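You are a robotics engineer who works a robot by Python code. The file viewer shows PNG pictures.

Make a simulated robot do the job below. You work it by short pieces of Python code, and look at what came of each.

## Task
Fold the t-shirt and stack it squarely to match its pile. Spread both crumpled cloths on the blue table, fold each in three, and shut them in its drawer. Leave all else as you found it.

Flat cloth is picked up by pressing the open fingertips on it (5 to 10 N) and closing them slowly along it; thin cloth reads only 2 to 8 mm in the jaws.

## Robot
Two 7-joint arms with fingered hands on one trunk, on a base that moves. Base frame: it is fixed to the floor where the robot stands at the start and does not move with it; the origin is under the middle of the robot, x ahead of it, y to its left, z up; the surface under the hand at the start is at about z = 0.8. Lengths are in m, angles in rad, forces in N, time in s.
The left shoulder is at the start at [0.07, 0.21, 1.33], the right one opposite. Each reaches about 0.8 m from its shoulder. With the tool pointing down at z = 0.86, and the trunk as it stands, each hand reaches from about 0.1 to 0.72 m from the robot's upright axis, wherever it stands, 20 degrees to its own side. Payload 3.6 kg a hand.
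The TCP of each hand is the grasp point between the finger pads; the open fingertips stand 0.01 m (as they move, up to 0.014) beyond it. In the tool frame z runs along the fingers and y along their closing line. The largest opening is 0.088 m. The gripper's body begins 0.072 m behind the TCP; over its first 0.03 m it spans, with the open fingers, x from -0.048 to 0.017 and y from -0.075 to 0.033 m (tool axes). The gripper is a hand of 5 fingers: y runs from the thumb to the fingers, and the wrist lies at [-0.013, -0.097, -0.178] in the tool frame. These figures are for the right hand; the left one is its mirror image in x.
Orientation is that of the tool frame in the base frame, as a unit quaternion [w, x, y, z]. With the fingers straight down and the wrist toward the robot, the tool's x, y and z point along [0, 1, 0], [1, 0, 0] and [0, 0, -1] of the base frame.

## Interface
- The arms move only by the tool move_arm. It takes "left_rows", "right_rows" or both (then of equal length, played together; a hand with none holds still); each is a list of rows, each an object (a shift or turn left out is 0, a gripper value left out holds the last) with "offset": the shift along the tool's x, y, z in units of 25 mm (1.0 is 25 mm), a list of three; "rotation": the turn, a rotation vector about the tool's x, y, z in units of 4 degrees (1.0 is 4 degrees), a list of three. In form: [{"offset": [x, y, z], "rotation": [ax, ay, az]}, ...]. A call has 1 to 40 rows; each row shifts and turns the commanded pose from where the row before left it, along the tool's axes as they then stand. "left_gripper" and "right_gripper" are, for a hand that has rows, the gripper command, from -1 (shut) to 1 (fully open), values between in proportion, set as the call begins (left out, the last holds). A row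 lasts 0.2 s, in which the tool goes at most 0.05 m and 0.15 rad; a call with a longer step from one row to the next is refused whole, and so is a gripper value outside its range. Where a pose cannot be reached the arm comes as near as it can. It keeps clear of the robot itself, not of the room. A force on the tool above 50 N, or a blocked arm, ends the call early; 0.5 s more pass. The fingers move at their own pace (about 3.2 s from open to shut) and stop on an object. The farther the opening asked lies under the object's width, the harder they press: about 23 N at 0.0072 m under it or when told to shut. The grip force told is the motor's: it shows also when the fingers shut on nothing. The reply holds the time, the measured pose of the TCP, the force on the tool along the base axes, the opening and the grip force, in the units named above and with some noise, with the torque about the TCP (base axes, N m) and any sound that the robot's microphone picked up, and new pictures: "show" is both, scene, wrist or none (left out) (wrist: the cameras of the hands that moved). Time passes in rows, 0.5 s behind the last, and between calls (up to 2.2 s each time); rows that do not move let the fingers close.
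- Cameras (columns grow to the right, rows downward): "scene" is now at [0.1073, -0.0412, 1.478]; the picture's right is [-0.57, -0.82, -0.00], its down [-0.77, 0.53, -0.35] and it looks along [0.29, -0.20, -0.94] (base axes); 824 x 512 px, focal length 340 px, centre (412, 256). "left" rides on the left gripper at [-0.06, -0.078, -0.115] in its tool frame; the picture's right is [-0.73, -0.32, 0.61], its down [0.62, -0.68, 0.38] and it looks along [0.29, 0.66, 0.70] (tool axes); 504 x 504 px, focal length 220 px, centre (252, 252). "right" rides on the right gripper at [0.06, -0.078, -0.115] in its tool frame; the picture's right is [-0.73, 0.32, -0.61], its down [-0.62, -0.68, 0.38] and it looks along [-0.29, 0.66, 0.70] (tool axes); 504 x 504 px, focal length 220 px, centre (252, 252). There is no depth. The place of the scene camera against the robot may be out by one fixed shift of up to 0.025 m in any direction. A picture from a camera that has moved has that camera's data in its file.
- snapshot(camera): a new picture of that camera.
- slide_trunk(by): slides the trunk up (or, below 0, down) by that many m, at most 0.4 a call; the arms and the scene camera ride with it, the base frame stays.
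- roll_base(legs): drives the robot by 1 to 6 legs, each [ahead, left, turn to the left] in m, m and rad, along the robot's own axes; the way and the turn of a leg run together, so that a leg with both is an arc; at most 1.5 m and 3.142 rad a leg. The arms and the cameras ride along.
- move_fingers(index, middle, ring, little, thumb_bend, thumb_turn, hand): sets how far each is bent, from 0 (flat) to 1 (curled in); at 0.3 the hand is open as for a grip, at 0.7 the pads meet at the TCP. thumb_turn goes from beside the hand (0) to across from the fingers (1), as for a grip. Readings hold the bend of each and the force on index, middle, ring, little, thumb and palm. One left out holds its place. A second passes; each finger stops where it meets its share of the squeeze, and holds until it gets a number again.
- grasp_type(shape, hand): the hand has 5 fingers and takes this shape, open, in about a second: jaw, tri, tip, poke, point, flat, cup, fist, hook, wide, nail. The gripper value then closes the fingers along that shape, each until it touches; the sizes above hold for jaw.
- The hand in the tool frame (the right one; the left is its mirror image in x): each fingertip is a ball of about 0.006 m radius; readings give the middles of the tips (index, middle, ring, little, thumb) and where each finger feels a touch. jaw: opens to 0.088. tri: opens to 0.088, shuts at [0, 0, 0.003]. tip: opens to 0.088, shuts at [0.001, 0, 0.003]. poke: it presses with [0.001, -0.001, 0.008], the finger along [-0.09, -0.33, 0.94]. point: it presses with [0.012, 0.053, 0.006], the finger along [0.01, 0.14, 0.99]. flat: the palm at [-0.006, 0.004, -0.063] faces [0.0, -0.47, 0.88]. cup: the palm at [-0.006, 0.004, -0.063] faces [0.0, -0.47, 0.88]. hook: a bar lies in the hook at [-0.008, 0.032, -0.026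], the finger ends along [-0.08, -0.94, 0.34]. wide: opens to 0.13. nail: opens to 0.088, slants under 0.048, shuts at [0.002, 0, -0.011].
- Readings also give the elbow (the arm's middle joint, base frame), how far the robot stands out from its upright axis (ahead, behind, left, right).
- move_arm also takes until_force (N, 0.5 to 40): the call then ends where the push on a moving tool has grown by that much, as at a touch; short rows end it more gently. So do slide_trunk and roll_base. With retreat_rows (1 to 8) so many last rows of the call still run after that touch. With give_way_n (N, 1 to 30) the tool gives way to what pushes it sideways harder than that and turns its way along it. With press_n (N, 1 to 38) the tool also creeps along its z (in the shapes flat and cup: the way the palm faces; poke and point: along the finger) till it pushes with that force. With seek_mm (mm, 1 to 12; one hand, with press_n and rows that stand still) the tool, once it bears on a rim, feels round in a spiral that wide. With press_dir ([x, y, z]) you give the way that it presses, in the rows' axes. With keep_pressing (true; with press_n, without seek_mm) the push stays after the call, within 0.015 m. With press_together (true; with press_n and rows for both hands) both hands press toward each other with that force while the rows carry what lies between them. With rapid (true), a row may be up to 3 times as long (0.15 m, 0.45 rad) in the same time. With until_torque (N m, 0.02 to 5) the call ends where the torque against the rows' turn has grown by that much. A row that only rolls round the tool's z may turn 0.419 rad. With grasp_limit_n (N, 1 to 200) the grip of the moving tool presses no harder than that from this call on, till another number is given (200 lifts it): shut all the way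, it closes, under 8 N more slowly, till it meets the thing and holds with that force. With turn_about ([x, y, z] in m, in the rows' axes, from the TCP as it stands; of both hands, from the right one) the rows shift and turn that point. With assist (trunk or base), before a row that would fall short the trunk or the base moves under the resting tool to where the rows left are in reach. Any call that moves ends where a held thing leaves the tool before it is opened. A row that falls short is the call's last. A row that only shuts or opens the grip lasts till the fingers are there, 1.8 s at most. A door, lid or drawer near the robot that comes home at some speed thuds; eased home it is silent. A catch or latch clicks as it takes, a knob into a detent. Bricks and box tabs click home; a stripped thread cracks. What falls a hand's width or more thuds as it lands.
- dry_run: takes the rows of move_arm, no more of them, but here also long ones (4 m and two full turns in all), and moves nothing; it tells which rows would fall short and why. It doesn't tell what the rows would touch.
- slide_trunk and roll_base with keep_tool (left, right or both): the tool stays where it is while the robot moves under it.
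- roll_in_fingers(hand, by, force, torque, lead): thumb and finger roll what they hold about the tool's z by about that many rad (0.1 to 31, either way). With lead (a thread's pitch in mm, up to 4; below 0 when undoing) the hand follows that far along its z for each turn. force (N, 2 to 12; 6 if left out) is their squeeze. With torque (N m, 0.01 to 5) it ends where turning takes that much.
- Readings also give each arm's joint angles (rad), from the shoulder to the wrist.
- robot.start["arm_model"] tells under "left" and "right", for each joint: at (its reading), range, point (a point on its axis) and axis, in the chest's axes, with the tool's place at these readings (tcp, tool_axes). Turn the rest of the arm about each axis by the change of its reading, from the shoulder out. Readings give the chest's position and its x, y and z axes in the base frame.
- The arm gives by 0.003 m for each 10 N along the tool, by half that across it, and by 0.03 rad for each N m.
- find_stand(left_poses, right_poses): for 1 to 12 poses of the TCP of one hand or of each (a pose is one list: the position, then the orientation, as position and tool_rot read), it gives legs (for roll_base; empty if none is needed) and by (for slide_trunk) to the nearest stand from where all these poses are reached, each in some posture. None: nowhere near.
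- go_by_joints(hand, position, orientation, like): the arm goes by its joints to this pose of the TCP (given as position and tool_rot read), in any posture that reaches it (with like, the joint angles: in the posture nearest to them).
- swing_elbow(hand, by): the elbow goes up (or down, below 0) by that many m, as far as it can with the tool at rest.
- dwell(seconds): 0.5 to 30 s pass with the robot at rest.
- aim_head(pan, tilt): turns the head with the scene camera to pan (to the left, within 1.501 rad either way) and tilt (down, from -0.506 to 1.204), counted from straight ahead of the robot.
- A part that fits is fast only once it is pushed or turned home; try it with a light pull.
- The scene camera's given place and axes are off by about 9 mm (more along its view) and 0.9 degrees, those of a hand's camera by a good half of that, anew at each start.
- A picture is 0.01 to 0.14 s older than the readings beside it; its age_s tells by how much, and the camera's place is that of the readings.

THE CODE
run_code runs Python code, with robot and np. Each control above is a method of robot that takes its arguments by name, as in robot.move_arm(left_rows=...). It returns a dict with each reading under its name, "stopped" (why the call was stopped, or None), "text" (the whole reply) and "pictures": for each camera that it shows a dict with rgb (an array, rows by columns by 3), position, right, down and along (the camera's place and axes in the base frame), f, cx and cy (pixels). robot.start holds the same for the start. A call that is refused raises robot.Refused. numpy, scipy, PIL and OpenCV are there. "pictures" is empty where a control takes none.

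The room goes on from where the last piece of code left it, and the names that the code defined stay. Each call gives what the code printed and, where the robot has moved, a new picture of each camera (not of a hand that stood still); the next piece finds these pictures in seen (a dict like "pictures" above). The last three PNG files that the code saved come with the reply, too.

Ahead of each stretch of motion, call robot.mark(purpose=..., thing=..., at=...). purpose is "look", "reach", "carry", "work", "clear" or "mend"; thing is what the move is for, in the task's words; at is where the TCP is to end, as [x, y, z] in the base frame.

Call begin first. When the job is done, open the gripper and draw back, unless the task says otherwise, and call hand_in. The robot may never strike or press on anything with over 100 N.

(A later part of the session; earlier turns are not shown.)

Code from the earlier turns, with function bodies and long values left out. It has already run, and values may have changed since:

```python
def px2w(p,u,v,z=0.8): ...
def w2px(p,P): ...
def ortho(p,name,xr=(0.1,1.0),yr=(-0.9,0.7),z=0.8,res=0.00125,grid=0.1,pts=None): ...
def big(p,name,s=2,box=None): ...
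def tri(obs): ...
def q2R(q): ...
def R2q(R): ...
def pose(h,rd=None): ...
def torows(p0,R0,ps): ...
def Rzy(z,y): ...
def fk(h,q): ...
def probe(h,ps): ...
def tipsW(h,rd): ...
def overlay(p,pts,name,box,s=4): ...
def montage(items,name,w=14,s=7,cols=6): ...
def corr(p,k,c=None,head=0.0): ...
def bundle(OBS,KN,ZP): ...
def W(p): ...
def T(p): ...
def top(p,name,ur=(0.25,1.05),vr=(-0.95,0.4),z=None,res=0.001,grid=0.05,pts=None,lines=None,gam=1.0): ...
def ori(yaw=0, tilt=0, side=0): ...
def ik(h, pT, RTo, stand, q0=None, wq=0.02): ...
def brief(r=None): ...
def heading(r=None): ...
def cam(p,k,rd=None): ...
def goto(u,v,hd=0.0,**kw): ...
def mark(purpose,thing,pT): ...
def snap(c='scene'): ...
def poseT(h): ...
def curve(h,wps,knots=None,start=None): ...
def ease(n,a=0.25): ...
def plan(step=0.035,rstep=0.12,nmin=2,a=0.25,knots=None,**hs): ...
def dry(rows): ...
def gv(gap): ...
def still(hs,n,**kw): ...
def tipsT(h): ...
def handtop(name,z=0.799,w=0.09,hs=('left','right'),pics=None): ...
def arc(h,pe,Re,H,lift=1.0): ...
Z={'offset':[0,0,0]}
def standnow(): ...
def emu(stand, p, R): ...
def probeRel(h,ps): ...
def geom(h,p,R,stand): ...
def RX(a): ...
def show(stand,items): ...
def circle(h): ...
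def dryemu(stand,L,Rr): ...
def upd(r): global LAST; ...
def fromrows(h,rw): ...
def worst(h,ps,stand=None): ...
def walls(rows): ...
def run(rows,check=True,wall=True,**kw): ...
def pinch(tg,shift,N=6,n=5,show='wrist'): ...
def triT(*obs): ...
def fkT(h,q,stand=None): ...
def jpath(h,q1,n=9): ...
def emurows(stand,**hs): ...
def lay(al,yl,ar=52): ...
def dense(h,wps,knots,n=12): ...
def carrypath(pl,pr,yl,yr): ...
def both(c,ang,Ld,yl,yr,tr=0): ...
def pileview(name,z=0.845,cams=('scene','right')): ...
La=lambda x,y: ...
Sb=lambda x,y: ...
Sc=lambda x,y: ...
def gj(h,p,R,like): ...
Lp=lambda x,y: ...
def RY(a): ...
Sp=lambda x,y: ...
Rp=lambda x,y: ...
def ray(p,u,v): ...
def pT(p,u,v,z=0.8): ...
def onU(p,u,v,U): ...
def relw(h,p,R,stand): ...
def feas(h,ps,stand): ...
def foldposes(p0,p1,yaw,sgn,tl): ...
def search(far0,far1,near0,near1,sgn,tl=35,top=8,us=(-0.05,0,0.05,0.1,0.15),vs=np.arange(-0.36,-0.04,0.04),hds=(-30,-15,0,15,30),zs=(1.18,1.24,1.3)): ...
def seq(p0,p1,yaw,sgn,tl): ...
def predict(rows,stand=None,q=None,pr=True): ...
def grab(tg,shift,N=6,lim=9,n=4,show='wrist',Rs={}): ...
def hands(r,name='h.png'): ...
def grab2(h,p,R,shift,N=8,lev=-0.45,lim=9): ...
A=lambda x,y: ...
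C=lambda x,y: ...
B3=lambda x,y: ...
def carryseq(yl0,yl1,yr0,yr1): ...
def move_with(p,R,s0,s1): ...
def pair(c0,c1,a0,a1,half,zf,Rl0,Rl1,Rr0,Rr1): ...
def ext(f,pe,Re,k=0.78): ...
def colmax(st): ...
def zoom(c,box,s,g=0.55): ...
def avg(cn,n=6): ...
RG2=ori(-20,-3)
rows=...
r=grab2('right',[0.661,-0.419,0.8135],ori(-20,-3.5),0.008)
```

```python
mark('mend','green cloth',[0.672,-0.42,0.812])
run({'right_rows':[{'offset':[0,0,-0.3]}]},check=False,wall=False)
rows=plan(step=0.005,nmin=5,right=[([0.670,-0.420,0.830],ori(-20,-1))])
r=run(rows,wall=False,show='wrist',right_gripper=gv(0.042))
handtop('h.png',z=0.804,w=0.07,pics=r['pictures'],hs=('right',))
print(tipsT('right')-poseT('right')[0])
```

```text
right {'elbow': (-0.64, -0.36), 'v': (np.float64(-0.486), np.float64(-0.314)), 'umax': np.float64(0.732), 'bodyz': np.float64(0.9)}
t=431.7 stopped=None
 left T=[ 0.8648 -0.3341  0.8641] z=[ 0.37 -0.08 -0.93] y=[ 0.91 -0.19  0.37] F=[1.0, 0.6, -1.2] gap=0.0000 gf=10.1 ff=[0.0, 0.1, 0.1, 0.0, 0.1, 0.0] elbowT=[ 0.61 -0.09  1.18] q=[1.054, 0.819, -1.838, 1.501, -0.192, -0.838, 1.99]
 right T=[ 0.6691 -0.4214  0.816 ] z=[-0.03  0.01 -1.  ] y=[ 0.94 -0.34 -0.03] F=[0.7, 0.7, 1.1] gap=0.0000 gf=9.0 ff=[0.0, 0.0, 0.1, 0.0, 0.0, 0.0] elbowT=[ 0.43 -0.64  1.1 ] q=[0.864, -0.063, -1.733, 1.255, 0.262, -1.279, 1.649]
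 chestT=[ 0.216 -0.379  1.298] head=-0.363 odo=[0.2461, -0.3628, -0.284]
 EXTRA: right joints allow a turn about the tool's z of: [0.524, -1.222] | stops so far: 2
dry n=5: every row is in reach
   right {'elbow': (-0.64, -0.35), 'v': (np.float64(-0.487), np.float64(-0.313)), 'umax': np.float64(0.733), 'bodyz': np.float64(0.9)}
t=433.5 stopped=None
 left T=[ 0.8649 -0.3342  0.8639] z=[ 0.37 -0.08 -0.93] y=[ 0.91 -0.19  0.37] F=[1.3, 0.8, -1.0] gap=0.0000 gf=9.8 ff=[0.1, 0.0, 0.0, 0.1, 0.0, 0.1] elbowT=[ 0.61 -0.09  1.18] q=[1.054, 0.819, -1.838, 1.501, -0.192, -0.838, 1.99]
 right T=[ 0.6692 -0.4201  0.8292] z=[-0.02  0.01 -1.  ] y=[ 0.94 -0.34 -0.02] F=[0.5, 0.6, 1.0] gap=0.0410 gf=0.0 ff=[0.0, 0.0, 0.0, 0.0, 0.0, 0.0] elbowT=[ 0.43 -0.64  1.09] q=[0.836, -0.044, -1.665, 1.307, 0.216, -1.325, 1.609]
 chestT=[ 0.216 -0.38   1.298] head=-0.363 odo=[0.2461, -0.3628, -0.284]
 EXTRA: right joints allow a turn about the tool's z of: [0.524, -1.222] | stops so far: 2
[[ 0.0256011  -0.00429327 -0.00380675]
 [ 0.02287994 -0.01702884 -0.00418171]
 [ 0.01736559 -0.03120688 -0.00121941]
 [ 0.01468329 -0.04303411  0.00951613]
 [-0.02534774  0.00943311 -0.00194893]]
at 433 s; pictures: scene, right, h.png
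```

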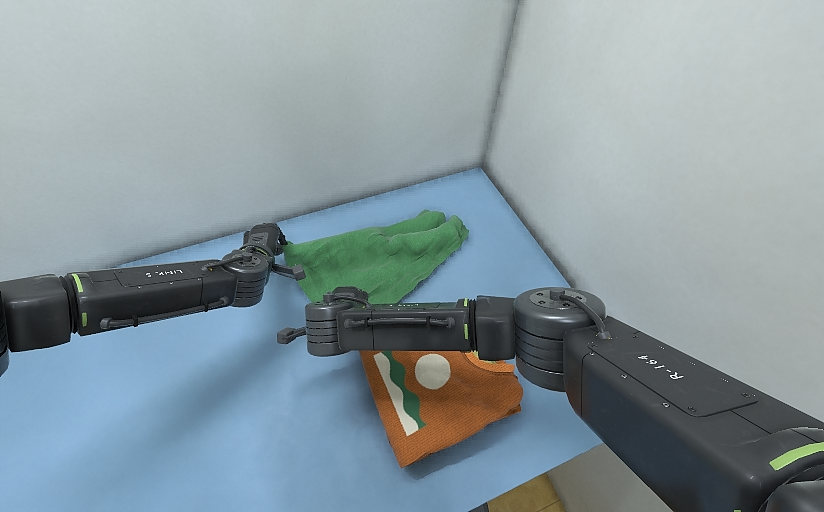

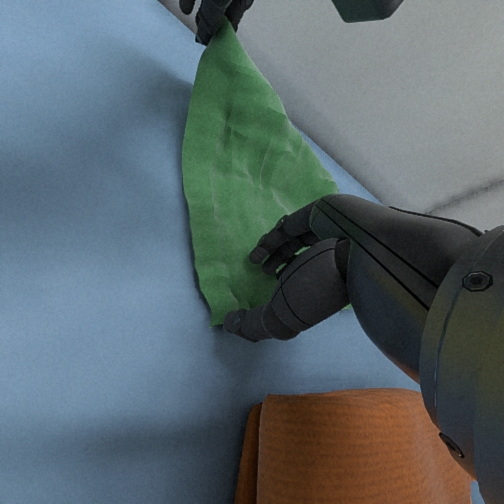

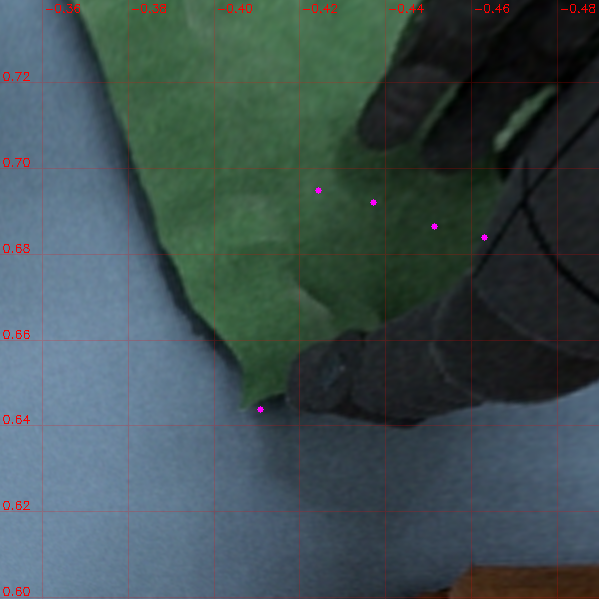

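```python
def grab3(tg,shift,N=9,lim=9,n=6,Rs={},pre=4):
    hs=list(tg)
    run(plan(step=0.012,nmin=3,**{h:[(p,Rs.get(h))] for h,p in tg.items()}),wall=False)
    run({h+'_rows':[Z]*pre for h in hs},check=False,wall=False,press_n=N)
    for h in hs: print(tipsT(h).round(4))
    r=run({h+'_rows':[{'offset':[0,shift[h]/n/0.025,0]}]*n+[Z]*3 for h in hs},check=False,wall=False,press_n=N,grasp_limit_n=lim,show='wrist',**{h+'_gripper':-1 for h in hs})
    for h in hs: print(tipsT(h).round(4))
    hands(r); return r
r=grab3({'right':[0.671,-0.419,0.8125]},{'right':0.013},Rs={'right':ori(-20,-0.5)})
```

```text
dry n=3: every row is in reach
   right {'elbow': (-0.64, -0.35), 'v': (np.float64(-0.485), np.float64(-0.311)), 'umax': np.float64(0.734), 'bodyz': np.float64(0.893)}
t=434.5 stopped=None
 left T=[ 0.8648 -0.3342  0.8638] z=[ 0.37 -0.08 -0.93] y=[ 0.91 -0.19  0.37] F=[1.0, 0.8, -0.9] gap=0.0000 gf=10.3 ff=[0.0, 0.0, 0.0, 0.1, 0.0, 0.1] elbowT=[ 0.61 -0.09  1.18] q=[1.052, 0.819, -1.838, 1.499, -0.192, -0.838, 1.99]
 right T=[ 0.6712 -0.419   0.8129] z=[-0.01  0.   -1.  ] y=[ 0.94 -0.34 -0.01] F=[0.9, 0.7, 1.6] gap=0.0412 gf=0.1 ff=[0.1, 0.1, 0.0, 0.0, 0.1, 0.0] elbowT=[ 0.42 -0.63  1.08] q=[0.773, -0.065, -1.625, 1.234, 0.141, -1.285, 1.578]
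 chestT=[ 0.216 -0.379  1.298] head=-0.363 odo=[0.2461, -0.3628, -0.284]
 EXTRA: right joints allow a turn about the tool's z of: [0.524, -1.222] | stops so far: 2
   right {'elbow': (-0.63, -0.36), 'v': (np.float64(-0.485), np.float64(-0.311)), 'umax': np.float64(0.734), 'bodyz': np.float64(0.894)}
t=435.8 stopped=None
 left T=[ 0.8645 -0.3342  0.8641] z=[ 0.37 -0.08 -0.93] y=[ 0.91 -0.19  0.37] F=[1.2, 0.5, -0.9] gap=0.0000 gf=10.1 ff=[0.0, 0.1, 0.1, 0.1, 0.0, 0.0] elbowT=[ 0.61 -0.09  1.18] q=[1.052, 0.817, -1.838, 1.497, -0.192, -0.836, 1.99]
 right T=[ 0.6714 -0.4188  0.8104] z=[-0.  0. -1.] y=[ 0.94 -0.34 -0.01] F=[0.7, 0.2, 8.0] gap=0.0419 gf=0.1 ff=[0.0, 0.0, 0.0, 0.0, 0.0, 0.1] elbowT=[ 0.42 -0.63  1.08] q=[0.768, -0.07, -1.625, 1.22, 0.136, -1.274, 1.58]
 chestT=[ 0.215 -0.38   1.298] head=-0.363 odo=[0.2461, -0.3628, -0.284]
 EXTRA: right joints allow a turn about the tool's z of: [0.524, -1.222] | stops so far: 2
[[ 0.6988 -0.423   0.8068]
 [ 0.6944 -0.4359  0.8066]
 [ 0.6888 -0.45    0.8096]
 [ 0.686  -0.4618  0.8204]
 [ 0.6454 -0.4093  0.8075]]
   right {'elbow': (-0.63, -0.36), 'v': (np.float64(-0.489), np.float64(-0.312)), 'umax': np.float64(0.747), 'bodyz': np.float64(0.891)}
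t=438.3 stopped=None
 left T=[ 0.8645 -0.334   0.8642] z=[ 0.37 -0.08 -0.93] y=[ 0.91 -0.19  0.37] F=[1.1, 0.6, -1.3] gap=0.0000 gf=10.3 ff=[0.0, 0.0, 0.1, 0.0, 0.1, 0.0] elbowT=[ 0.61 -0.09  1.18] q=[1.052, 0.817, -1.838, 1.497, -0.192, -0.836, 1.99]
 right T=[ 0.684  -0.4223  0.8108] z=[-0.01  0.01 -1.  ] y=[ 0.94 -0.34 -0.01] F=[-0.9, 1.8, 9.4] gap=0.0000 gf=9.3 ff=[0.0, 0.1, 0.0, 0.0, 0.1, 0.0] elbowT=[ 0.42 -0.63  1.08] q=[0.778, -0.084, -1.607, 1.168, 0.152, -1.239, 1.552]
 chestT=[ 0.215 -0.379  1.298] head=-0.363 odo=[0.2461, -0.3628, -0.284]
 EXTRA: right joints allow a turn about the tool's z of: [0.349, -1.047] | stops so far: 2
[[ 0.6891 -0.4187  0.8066]
 [ 0.6836 -0.4314  0.8083]
 [ 0.6737 -0.4435  0.8092]
 [ 0.6713 -0.4558  0.8207]
 [ 0.6754 -0.4196  0.8079]]
at 438 s; pictures: scene, right, h.png
```

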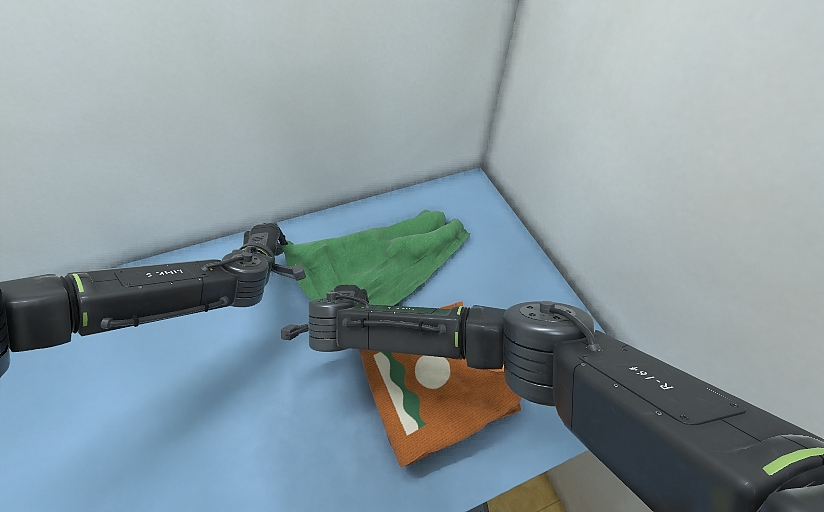

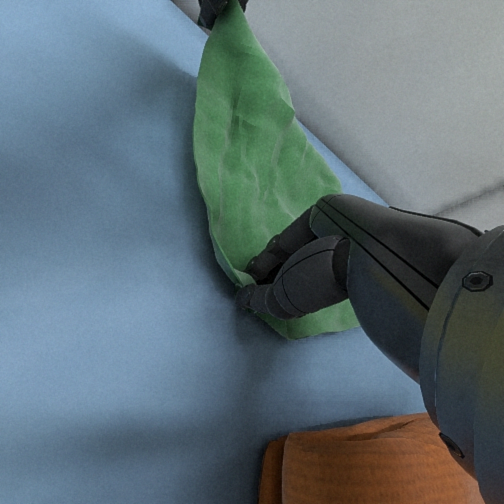

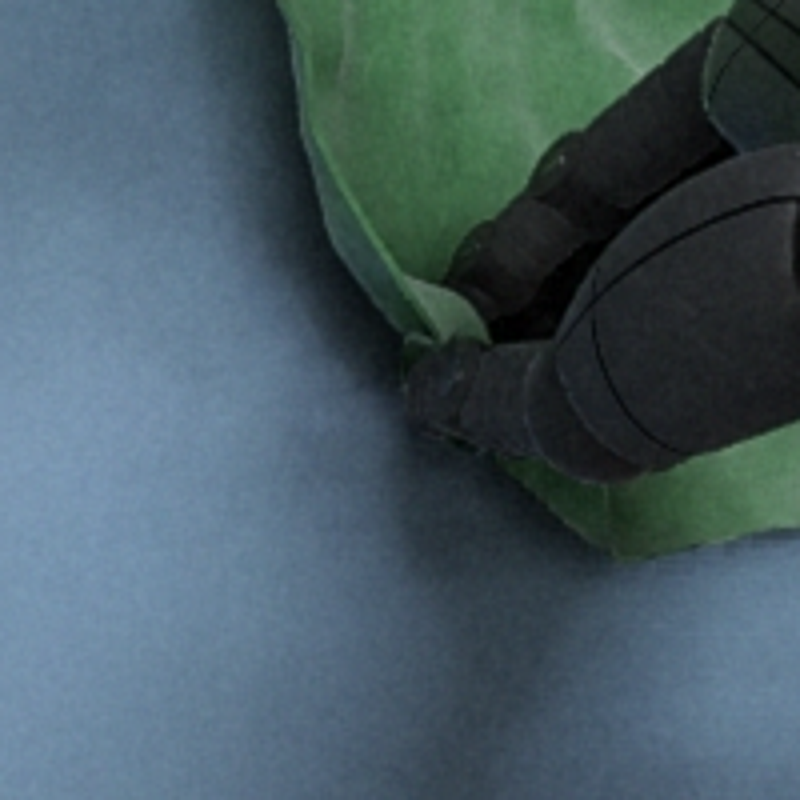

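```python
mark('carry','green cloth',[0.80,-0.46,1.27])
rows=plan(step=0.018,nmin=3,left=[([0.865,-0.334,0.885],None)],right=[([0.680,-0.428,0.850],ori(-18,3))])
r=run(rows)
assert r['left_gripper_force']>6 and r['right_gripper_force']>6
rows=plan(step=0.04,rstep=0.12,knots=[0.4,1.0],left=[([0.865,-0.340,1.03],ori(-22,32)),([0.845,-0.352,1.27],ori(-33,45))],right=[([0.712,-0.50,1.01],ori(-10,22)),([0.763,-0.565,1.27],ori(-1,45))])
predict(rows); dry(rows); walls(rows)
```

```text
dry n=3: every row is in reach
   left {'elbow': (-0.44, -0.06), 'v': (np.float64(-0.394), np.float64(-0.229)), 'umax': np.float64(0.929), 'bodyz': np.float64(0.916)}
   right {'elbow': (-0.65, -0.35), 'v': (np.float64(-0.492), np.float64(-0.316)), 'umax': np.float64(0.746), 'bodyz': np.float64(0.902)}
t=440.1 stopped=None
 left T=[ 0.8655 -0.334   0.8848] z=[ 0.37 -0.08 -0.93] y=[ 0.91 -0.19  0.37] F=[0.4, 1.0, -1.6] gap=0.0000 gf=10.1 ff=[0.1, 0.0, 0.0, 0.0, 0.1, 0.0] elbowT=[ 0.61 -0.08  1.19] q=[1.089, 0.855, -1.827, 1.567, -0.145, -0.857, 1.936]
 right T=[ 0.6794 -0.4288  0.8472] z=[ 0.05 -0.02 -1.  ] y=[ 0.95 -0.31  0.06] F=[0.5, 0.6, 1.2] gap=0.0000 gf=8.9 ff=[0.0, 0.0, 0.1, 0.0, 0.0, 0.0] elbowT=[ 0.42 -0.65  1.09] q=[0.808, -0.007, -1.604, 1.374, 0.105, -1.346, 1.55]
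 chestT=[ 0.216 -0.379  1.298] head=-0.363 odo=[0.2461, -0.3628, -0.284]
 EXTRA: left joints allow a turn about the tool's z of: [5.76, -0.873] | right joints allow a turn about the tool's z of: [0.524, -1.222] | stops so far: 2
left elbow v -0.07 0.03 z 1.19 1.32 end [0.56 0.03 1.32] [ 1.77  1.3  -1.69  2.15  0.36 -0.66  1.33]
right elbow v -0.82 -0.66 z 1.09 1.36 end [ 0.41 -0.82  1.36] [ 1.81  0.54 -1.74  2.04  0.26 -1.11  1.65]
dry n=15: every row is in reach
   left {'elbow': (-0.47, 0.03), 'v': (np.float64(-0.393), np.float64(-0.175)), 'umax': np.float64(0.931), 'bodyz': np.float64(0.938)}
   right {'elbow': (-0.82, -0.33), 'v': (np.float64(-0.635), np.float64(-0.325)), 'umax': np.float64(0.806), 'bodyz': np.float64(0.93)}
at 440 s; pictures: scene, right, left
```

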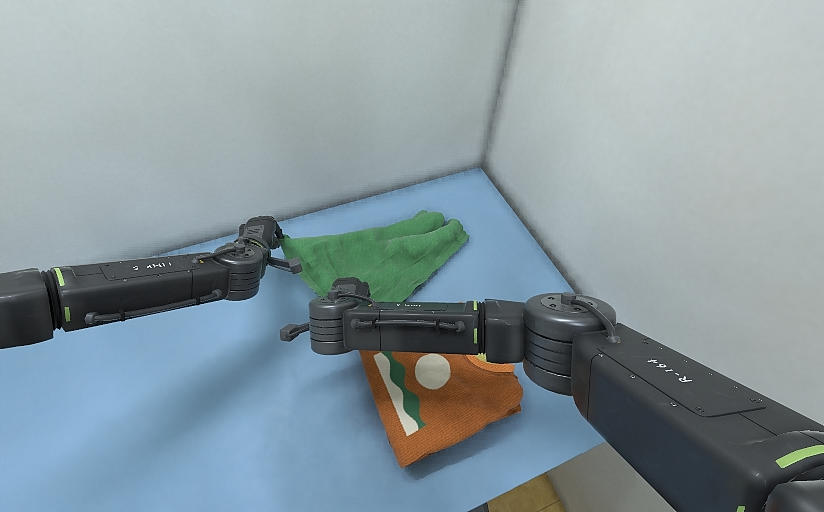

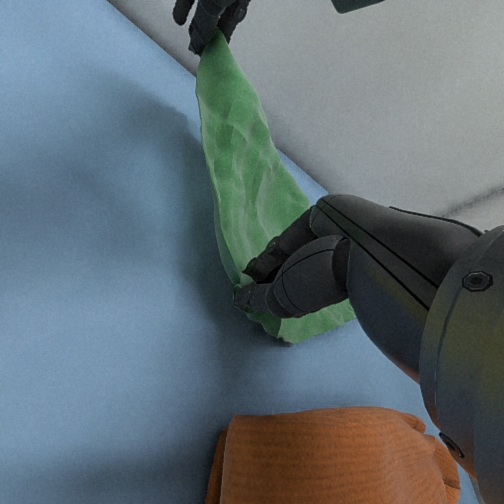

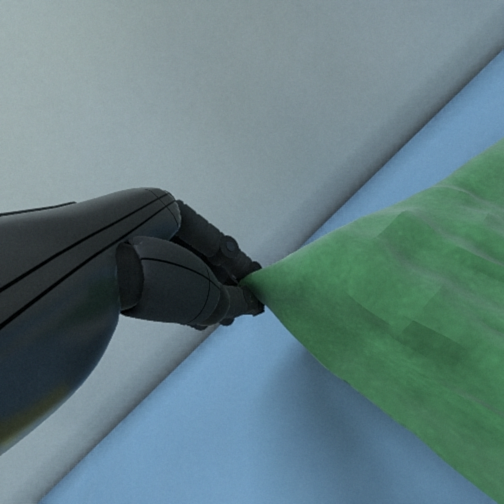

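```python
r=run(rows,check=False,show='scene')
S=snap('scene'); big(S,'s.png',3,(180,0,620,330))
```

```text
left {'elbow': (-0.47, 0.03), 'v': (np.float64(-0.393), np.float64(-0.175)), 'umax': np.float64(0.931), 'bodyz': np.float64(0.938)}
   right {'elbow': (-0.82, -0.33), 'v': (np.float64(-0.635), np.float64(-0.325)), 'umax': np.float64(0.806), 'bodyz': np.float64(0.93)}
t=443.7 stopped=None
 left T=[ 0.8447 -0.353   1.2704] z=[ 0.59 -0.39 -0.71] y=[ 0.59 -0.39  0.7 ] F=[2.7, -0.1, -1.5] gap=0.0000 gf=9.8 ff=[0.0, 0.0, 0.0, 0.1, 0.1, 0.1] elbowT=[0.55 0.02 1.32] q=[1.777, 1.311, -1.691, 2.152, 0.374, -0.644, 1.312]
 right T=[ 0.7637 -0.5645  1.2703] z=[ 0.7  -0.01 -0.71] y=[ 0.71 -0.01  0.7 ] F=[1.0, 0.1, 0.3] gap=0.0000 gf=8.6 ff=[0.1, 0.1, 0.0, 0.0, 0.1, 0.1] elbowT=[ 0.42 -0.82  1.3 ] q=[1.58, 0.539, -1.475, 2.032, 0.243, -1.169, 1.415]
 chestT=[ 0.216 -0.38   1.298] head=-0.363 odo=[0.2461, -0.3628, -0.284]
 EXTRA: left joints allow a turn about the tool's z of: [0.349, -0.873] | right joints allow a turn about the tool's z of: [0.349, -3.665] | stops so far: 2
at 444 s; pictures: scene, right, left, s.png
```

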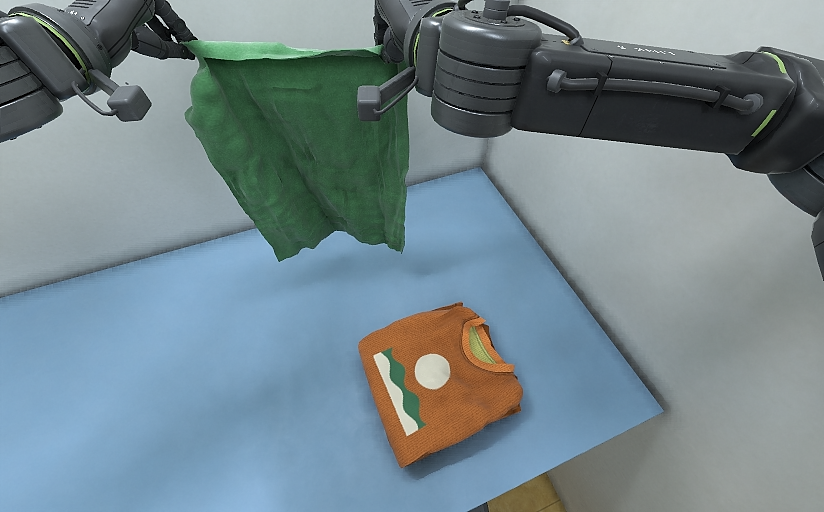

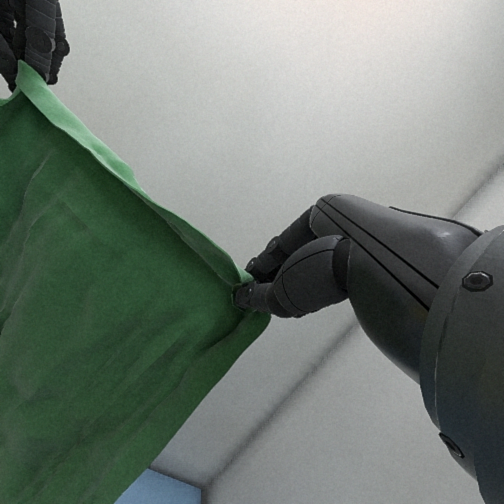

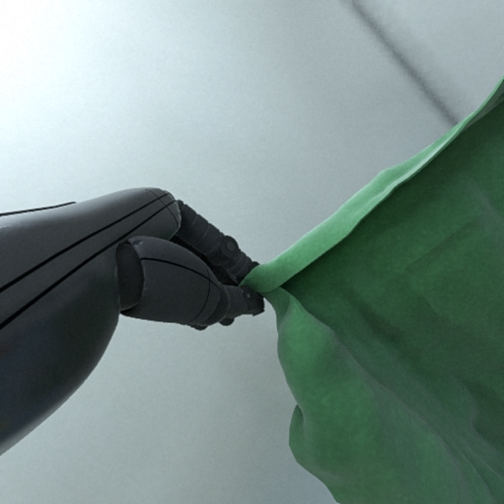

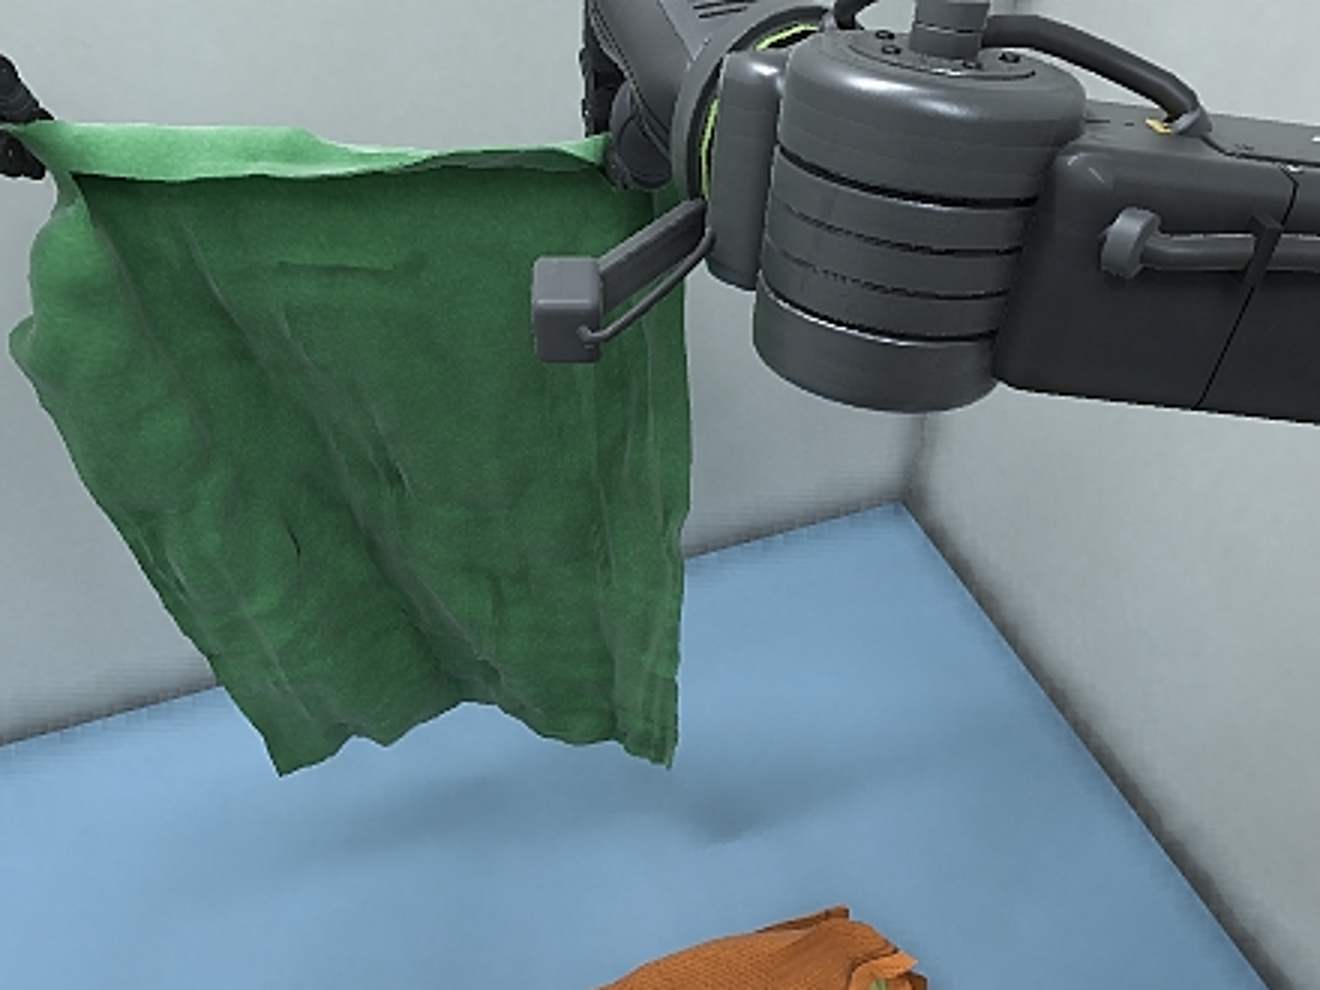

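```python
mark('carry','green cloth',[0.39,-0.19,0.82])
goto(0.095,-0.285,0.0); brief()
hw=0.1135; vc=-0.19
def two(u,z,tilt=45,yl=-12,yr=20,w=hw): return ([u,vc+w,z],ori(yl,tilt)),([u,vc-w,z],ori(yr,tilt))
a=two(0.80,1.265); b=two(0.885,1.205)
rows=plan(step=0.03,knots=[0.6,1.0],left=[a[0],b[0]],right=[a[1],b[1]]); predict(rows)
r=run(rows,show='scene')
S=snap('scene'); big(S,'s.png',3,(180,0,620,330))
```

```text
t=447.3 stopped=None
 left T=[ 0.6762 -0.0323  1.27  ] z=[ 0.69 -0.15 -0.71] y=[ 0.69 -0.15  0.71] F=[2.2, 0.9, -0.3] gap=0.0000 gf=10.2 ff=[0.1, 0.0, 0.1, 0.0, 0.0, 0.0] elbowT=[0.27 0.22 1.32] q=[1.772, 1.312, -1.688, 2.154, 0.363, -0.642, 1.323]
 right T=[ 0.6767 -0.2585  1.2698] z=[ 0.66  0.24 -0.71] y=[0.67 0.24 0.7 ] F=[0.8, 0.7, 0.9] gap=0.0000 gf=8.7 ff=[0.1, 0.0, 0.0, 0.0, 0.0, 0.1] elbowT=[ 0.44 -0.62  1.3 ] q=[1.578, 0.538, -1.477, 2.032, 0.239, -1.173, 1.414]
 chestT=[ 0.099 -0.282  1.298] head=0.003 odo=[0.1191, -0.2761, 0.089]
 EXTRA: stops so far: 2
left elbow v 0.09 0.22 z 1.29 1.32 end [0.43 0.09 1.29] [ 1.54  0.64 -1.63  1.15  0.21 -0.3   1.4 ]
right elbow v -0.63 -0.55 z 1.27 1.3 end [ 0.47 -0.55  1.27] [ 1.47  0.3  -1.51  1.02  0.23 -0.39  1.28]
dry n=12: every row is in reach
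   left {'elbow': (-0.27, 0.21), 'v': (np.float64(-0.132), np.float64(0.078)), 'umax': np.float64(0.936), 'bodyz': np.float64(1.202)}
   right {'elbow': (-0.64, -0.2), 'v': (np.float64(-0.442), np.float64(-0.227)), 'umax': np.float64(0.941), 'bodyz': np.float64(1.202)}
t=451.1 stopped=None
 left T=[ 0.8848 -0.0773  1.2052] z=[ 0.69 -0.15 -0.71] y=[ 0.69 -0.15  0.71] F=[1.9, 1.0, -0.3] gap=0.0000 gf=9.5 ff=[0.0, 0.0, 0.0, 0.1, 0.1, 0.0] elbowT=[0.42 0.09 1.29] q=[1.532, 0.653, -1.614, 1.166, 0.222, -0.305, 1.377]
 right T=[ 0.8846 -0.3031  1.2052] z=[ 0.66  0.24 -0.71] y=[0.67 0.24 0.7 ] F=[0.9, 0.3, 0.7] gap=0.0000 gf=9.2 ff=[0.0, 0.0, 0.1, 0.0, 0.0, 0.0] elbowT=[ 0.47 -0.56  1.27] q=[1.466, 0.302, -1.484, 1.038, 0.234, -0.41, 1.248]
 chestT=[ 0.1   -0.282  1.298] head=0.003 odo=[0.1191, -0.2761, 0.089]
 EXTRA: left joints allow a turn about the tool's z of: [1.047, -1.92] | right joints allow a turn about the tool's z of: [1.396, -0.873] | stops so far: 2
at 452 s; pictures: scene, right, left, s.png
```

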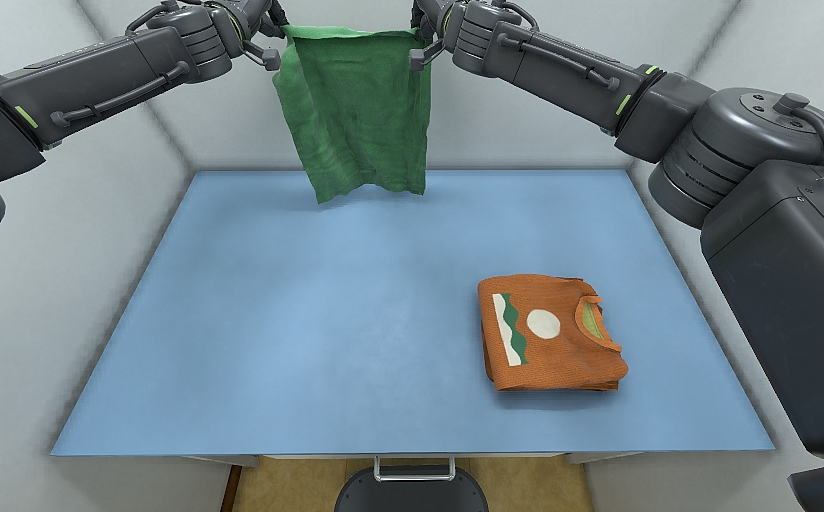

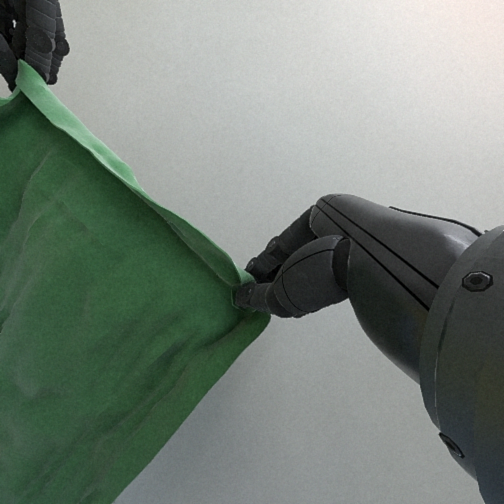

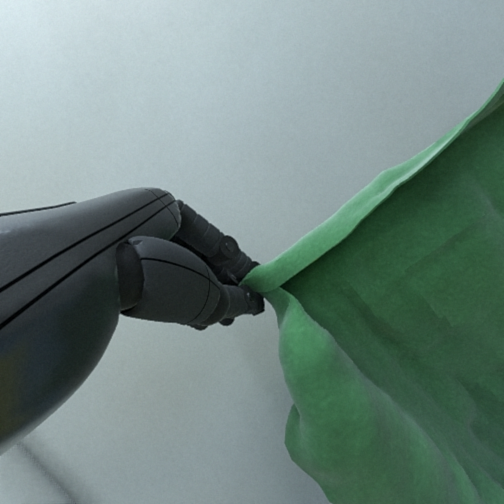

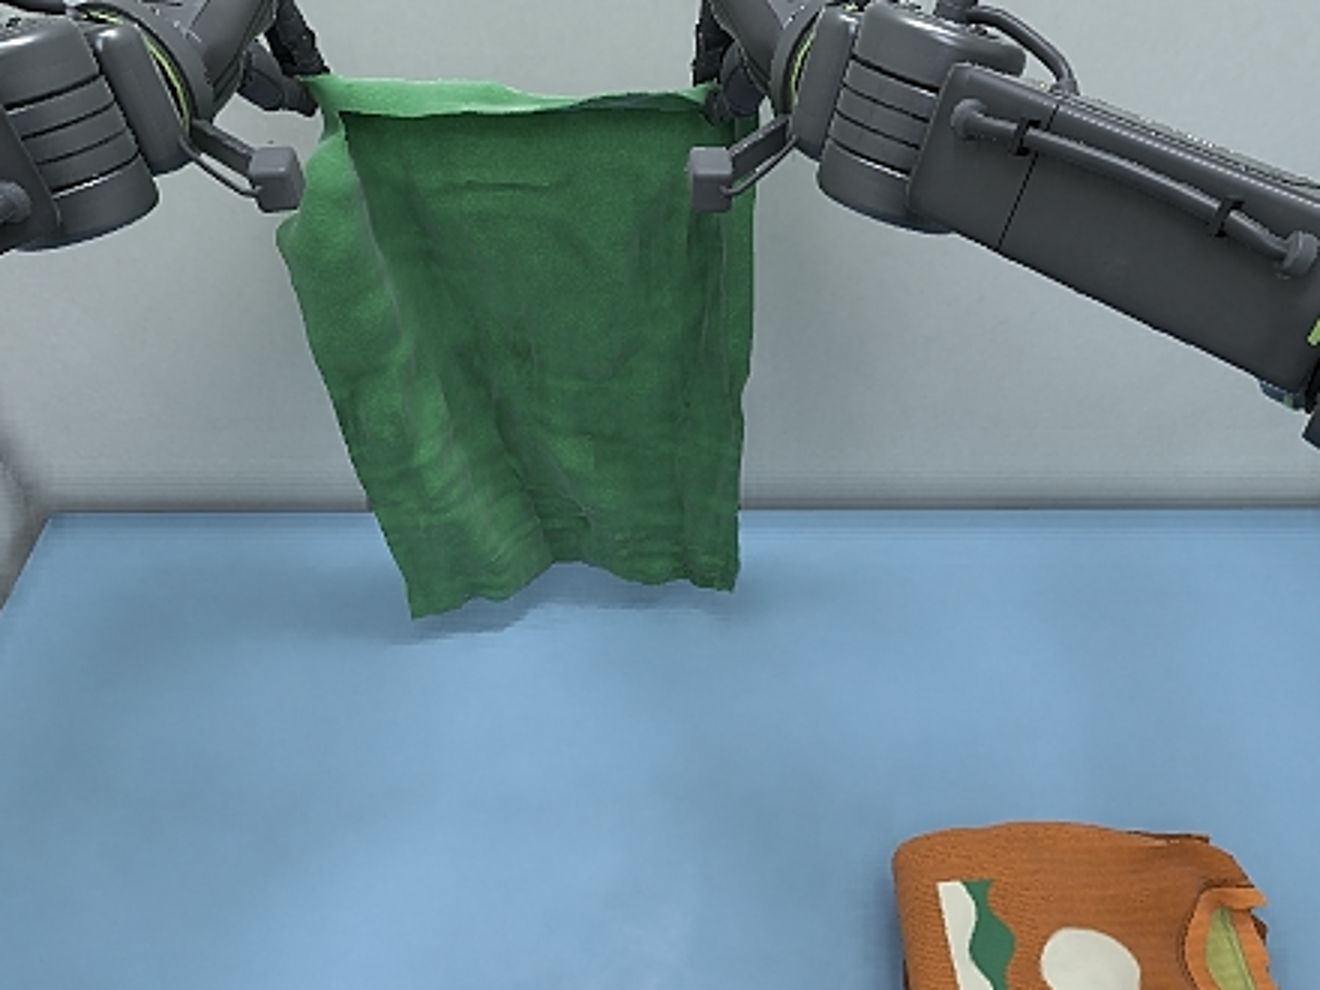

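```python
a=two(0.835,1.15); b=two(0.53,0.885); c=two(0.385,0.822,40)
rows=plan(step=0.028,left=[a[0],b[0],c[0]],right=[a[1],b[1],c[1]]); o=predict(rows); dry(rows); walls(rows)
```

```text
left elbow v 0.1 0.18 z 1.11 1.28 end [0.19 0.17 1.11] [ 0.1   1.01 -1.59  1.85 -1.47 -1.21  2.26]
right elbow v -0.64 -0.56 z 1.03 1.26 end [ 0.21 -0.64  1.03] [ 0.15  0.6  -1.63  1.79 -1.35 -1.17  1.9 ]
dry n=30: every row is in reach
   left {'elbow': (-0.27, 0.18), 'v': (np.float64(-0.132), np.float64(0.037)), 'umax': np.float64(0.933), 'bodyz': np.float64(0.835)}
   right {'elbow': (-0.64, -0.22), 'v': (np.float64(-0.442), np.float64(-0.268)), 'umax': np.float64(0.937), 'bodyz': np.float64(0.835)}
at 453 s; pictures: scene
```

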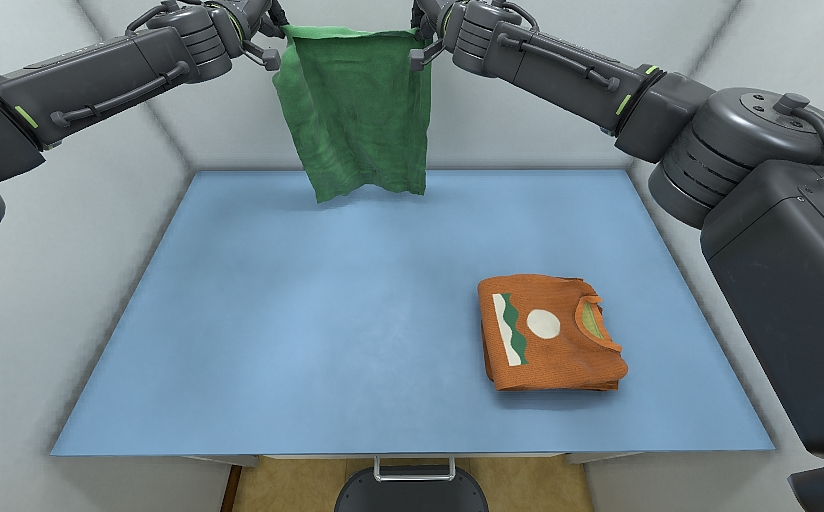

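```python
r=run(rows,check=False,show='both'); hands(r)
S=snap('scene'); top(S,'t.png',ur=(0.28,0.88),vr=(-0.48,0.12),res=0.0005,z=0.803,gam=0.85)
```

```text
left {'elbow': (-0.27, 0.18), 'v': (np.float64(-0.132), np.float64(0.037)), 'umax': np.float64(0.933), 'bodyz': np.float64(0.835)}
   right {'elbow': (-0.64, -0.22), 'v': (np.float64(-0.442), np.float64(-0.268)), 'umax': np.float64(0.937), 'bodyz': np.float64(0.835)}
t=460.2 stopped=None
 left T=[ 0.3851 -0.0762  0.8213] z=[ 0.63 -0.13 -0.76] y=[ 0.75 -0.16  0.65] F=[2.0, 1.4, 0.1] gap=0.0000 gf=10.0 ff=[0.0, 0.0, 0.0, 0.0, 0.0, 0.1] elbowT=[0.17 0.17 1.11] q=[0.042, 1.007, -1.504, 1.848, -1.489, -1.175, 2.262]
 right T=[ 0.3855 -0.3028  0.8213] z=[ 0.61  0.23 -0.76] y=[0.72 0.25 0.65] F=[1.8, 0.6, 0.8] gap=0.0000 gf=8.9 ff=[0.0, 0.1, 0.1, 0.0, 0.1, 0.1] elbowT=[ 0.21 -0.64  1.03] q=[0.162, 0.588, -1.632, 1.78, -1.347, -1.171, 1.904]
 chestT=[ 0.096 -0.282  1.298] head=0.003 odo=[0.1191, -0.2761, 0.089]
 EXTRA: left joints allow a turn about the tool's z of: [3.491, -2.443] | right joints allow a turn about the tool's z of: [1.92, -4.014] | stops so far: 2
at 460 s; pictures: scene, right, left, h.png, t.png
```

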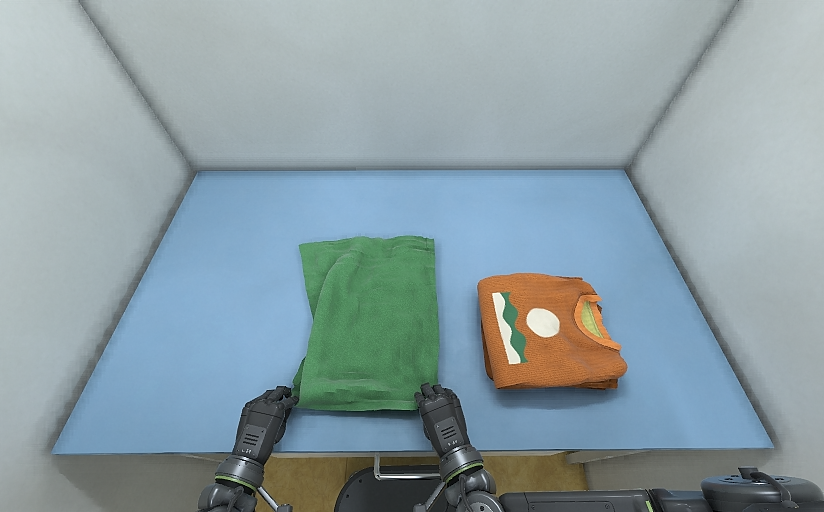

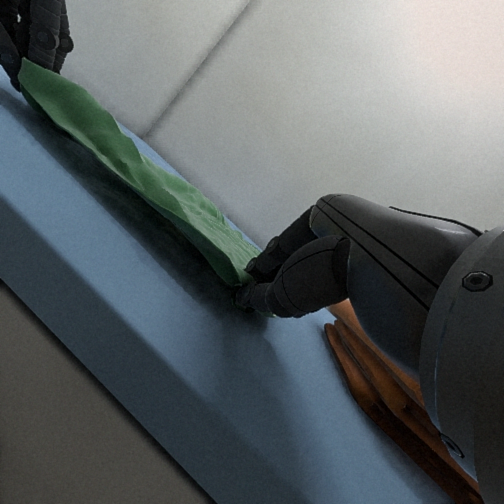

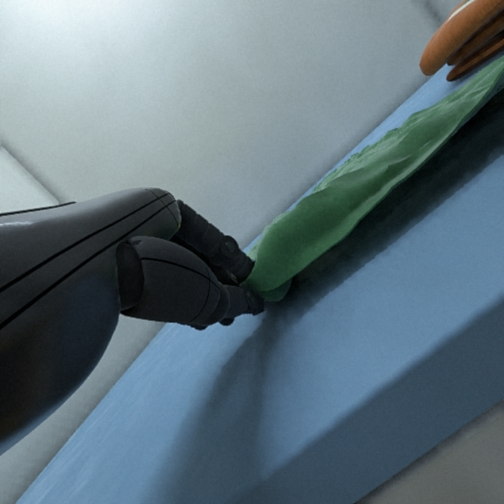

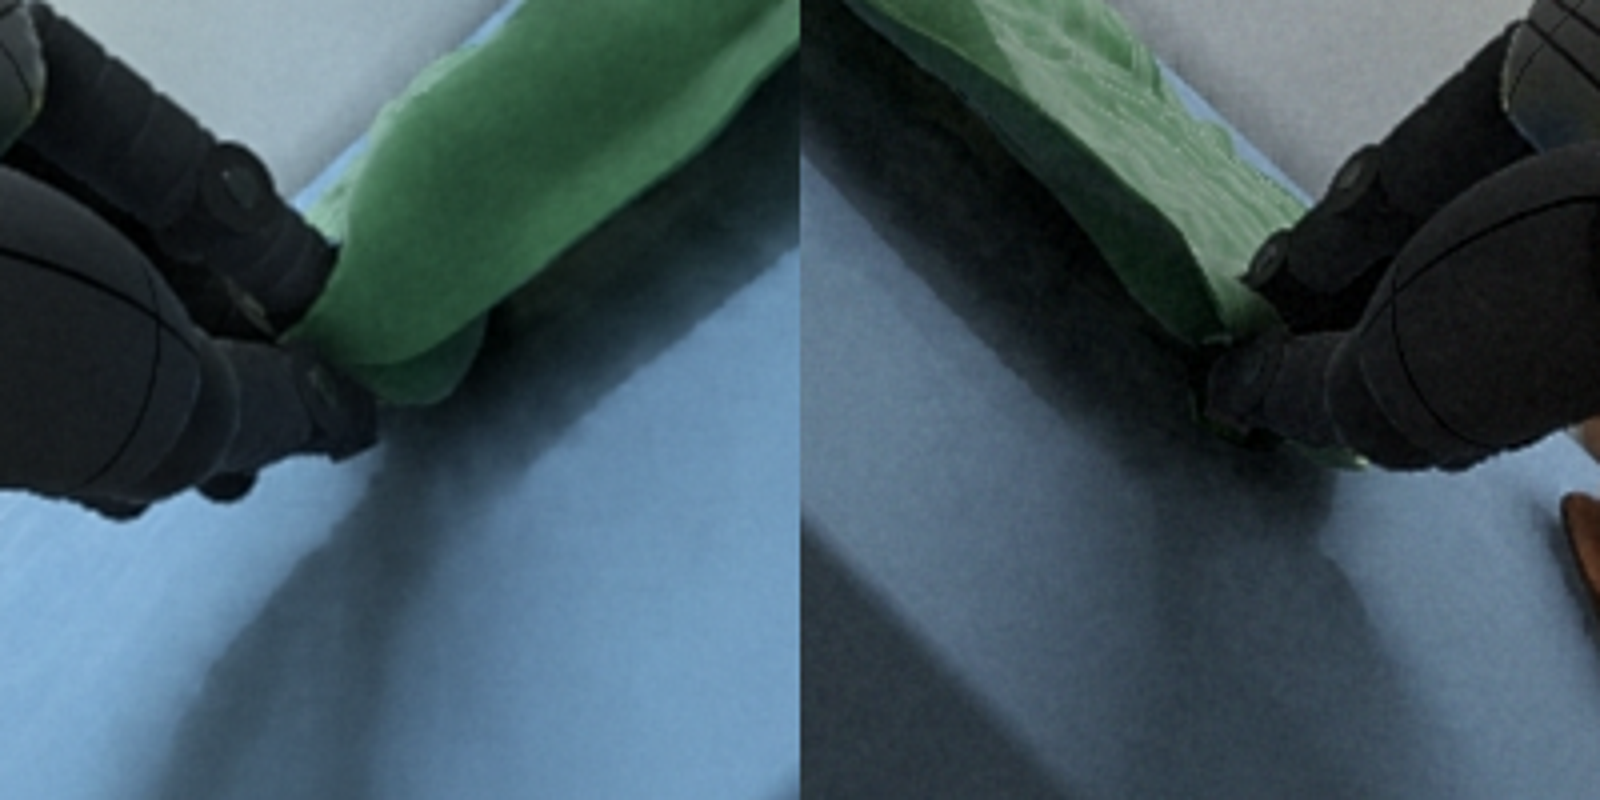

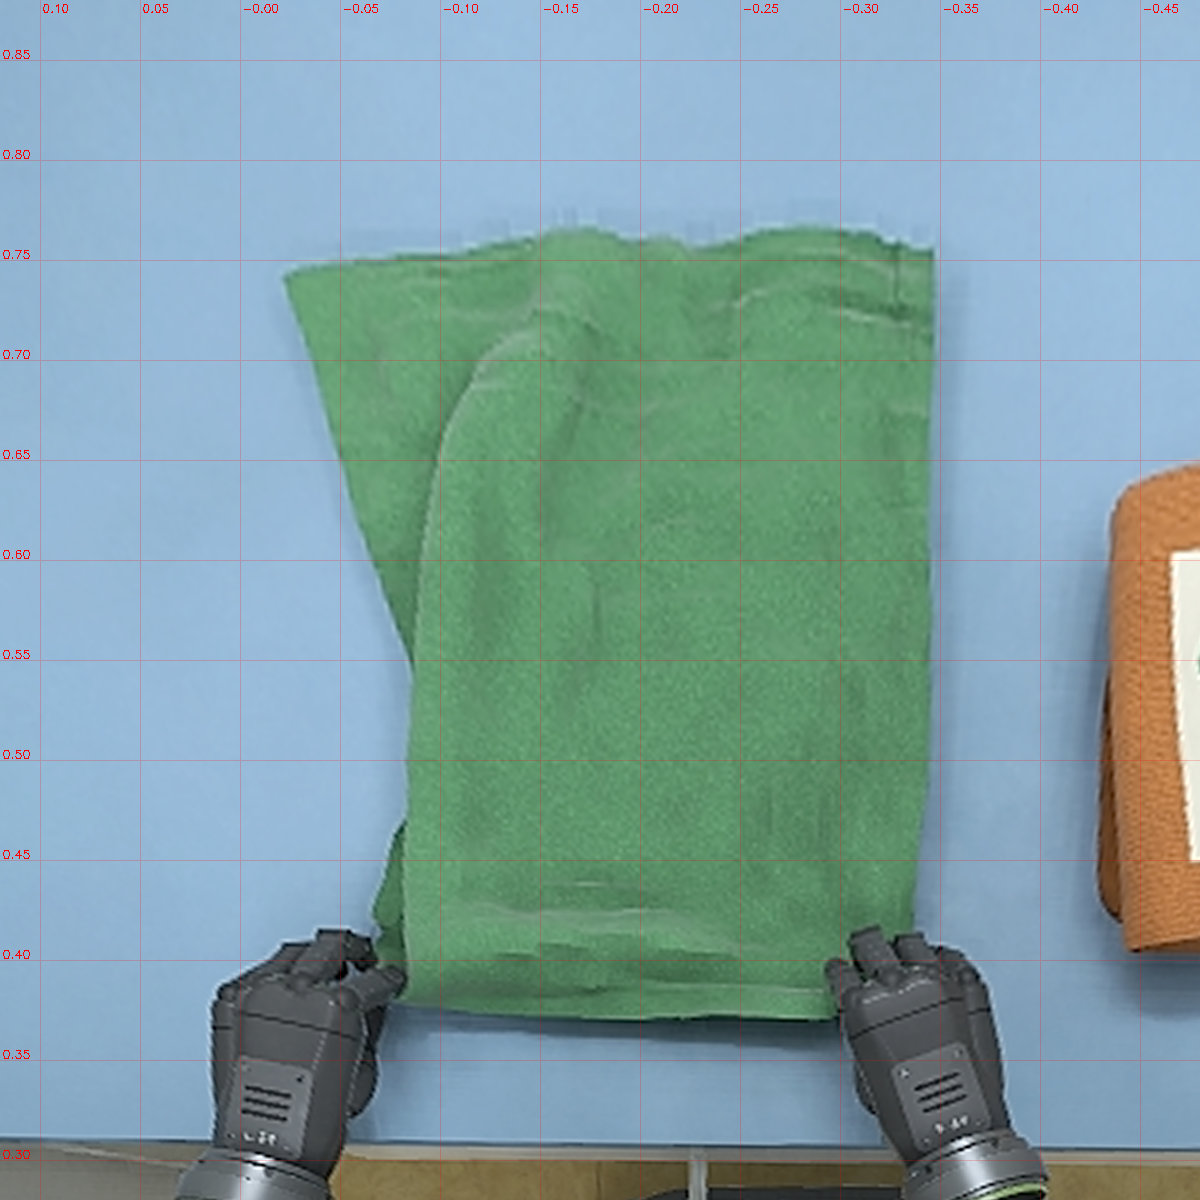

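```python
mark('clear','green cloth',[0.36,-0.03,0.87])
still(['left'],3,left_gripper=gv(0.026))
rows=plan(step=0.02,knots=[0.4,1.0],left=[([0.352,-0.058,0.826],None),([0.365,-0.025,0.875],ori(-45,10))]); predict(rows)
r=run(rows,wall=False,show='both'); hands(r)
S=snap('scene'); top(S,'t.png',ur=(0.28,0.88),vr=(-0.48,0.12),res=0.0005,z=0.803,gam=0.85)
```

```text
t=461.8 stopped=None
 left T=[ 0.3844 -0.0763  0.822 ] z=[ 0.63 -0.13 -0.77] y=[ 0.75 -0.16  0.64] F=[1.5, 1.4, 1.8] gap=0.0239 gf=0.0 ff=[0.0, 0.1, 0.1, 0.1, 2.0, 0.1] elbowT=[0.17 0.17 1.11] q=[0.042, 1.009, -1.504, 1.85, -1.487, -1.175, 2.26]
 right T=[ 0.3858 -0.3033  0.821 ] z=[ 0.61  0.22 -0.76] y=[0.72 0.26 0.65] F=[1.7, 0.2, 0.7] gap=0.0000 gf=8.6 ff=[0.0, 0.0, 0.0, 0.0, 0.0, 0.1] elbowT=[ 0.21 -0.64  1.03] q=[0.162, 0.59, -1.63, 1.78, -1.347, -1.169, 1.906]
 chestT=[ 0.096 -0.283  1.298] head=0.003 odo=[0.1191, -0.2761, 0.089]
 EXTRA: left joints allow a turn about the tool's z of: [3.491, -2.443] | stops so far: 2
left elbow v 0.17 0.23 z 1.11 1.25 end [0.18 0.23 1.25] [ 0.33  1.51 -1.47  2.2  -0.96 -0.22  1.8 ]
dry n=14: every row is in reach
   left {'elbow': (-0.27, 0.23), 'v': (np.float64(-0.132), np.float64(0.134)), 'umax': np.float64(0.441), 'bodyz': np.float64(0.835)}
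t=465.1 stopped=None
 left T=[ 0.3655 -0.0247  0.8738] z=[ 0.12 -0.13 -0.98] y=[ 0.7  -0.7   0.18] F=[0.2, 0.7, -0.7] gap=0.0243 gf=0.0 ff=[0.0, 0.1, 0.0, 0.0, 0.0, 0.0] elbowT=[0.18 0.23 1.25] q=[0.309, 1.515, -1.45, 2.19, -1.025, -0.216, 1.861]
 right T=[ 0.3863 -0.303   0.8209] z=[ 0.61  0.22 -0.76] y=[0.72 0.26 0.65] F=[1.6, 0.1, 0.8] gap=0.0000 gf=9.0 ff=[0.0, 0.0, 0.1, 0.1, 0.0, 0.0] elbowT=[ 0.21 -0.64  1.03] q=[0.162, 0.59, -1.63, 1.78, -1.347, -1.169, 1.906]
 chestT=[ 0.096 -0.282  1.298] head=0.003 odo=[0.1191, -0.2761, 0.089]
 EXTRA: left joints allow a turn about the tool's z of: [0.0, -1.396] | stops so far: 2
at 465 s; pictures: scene, left, h.png, t.png
```

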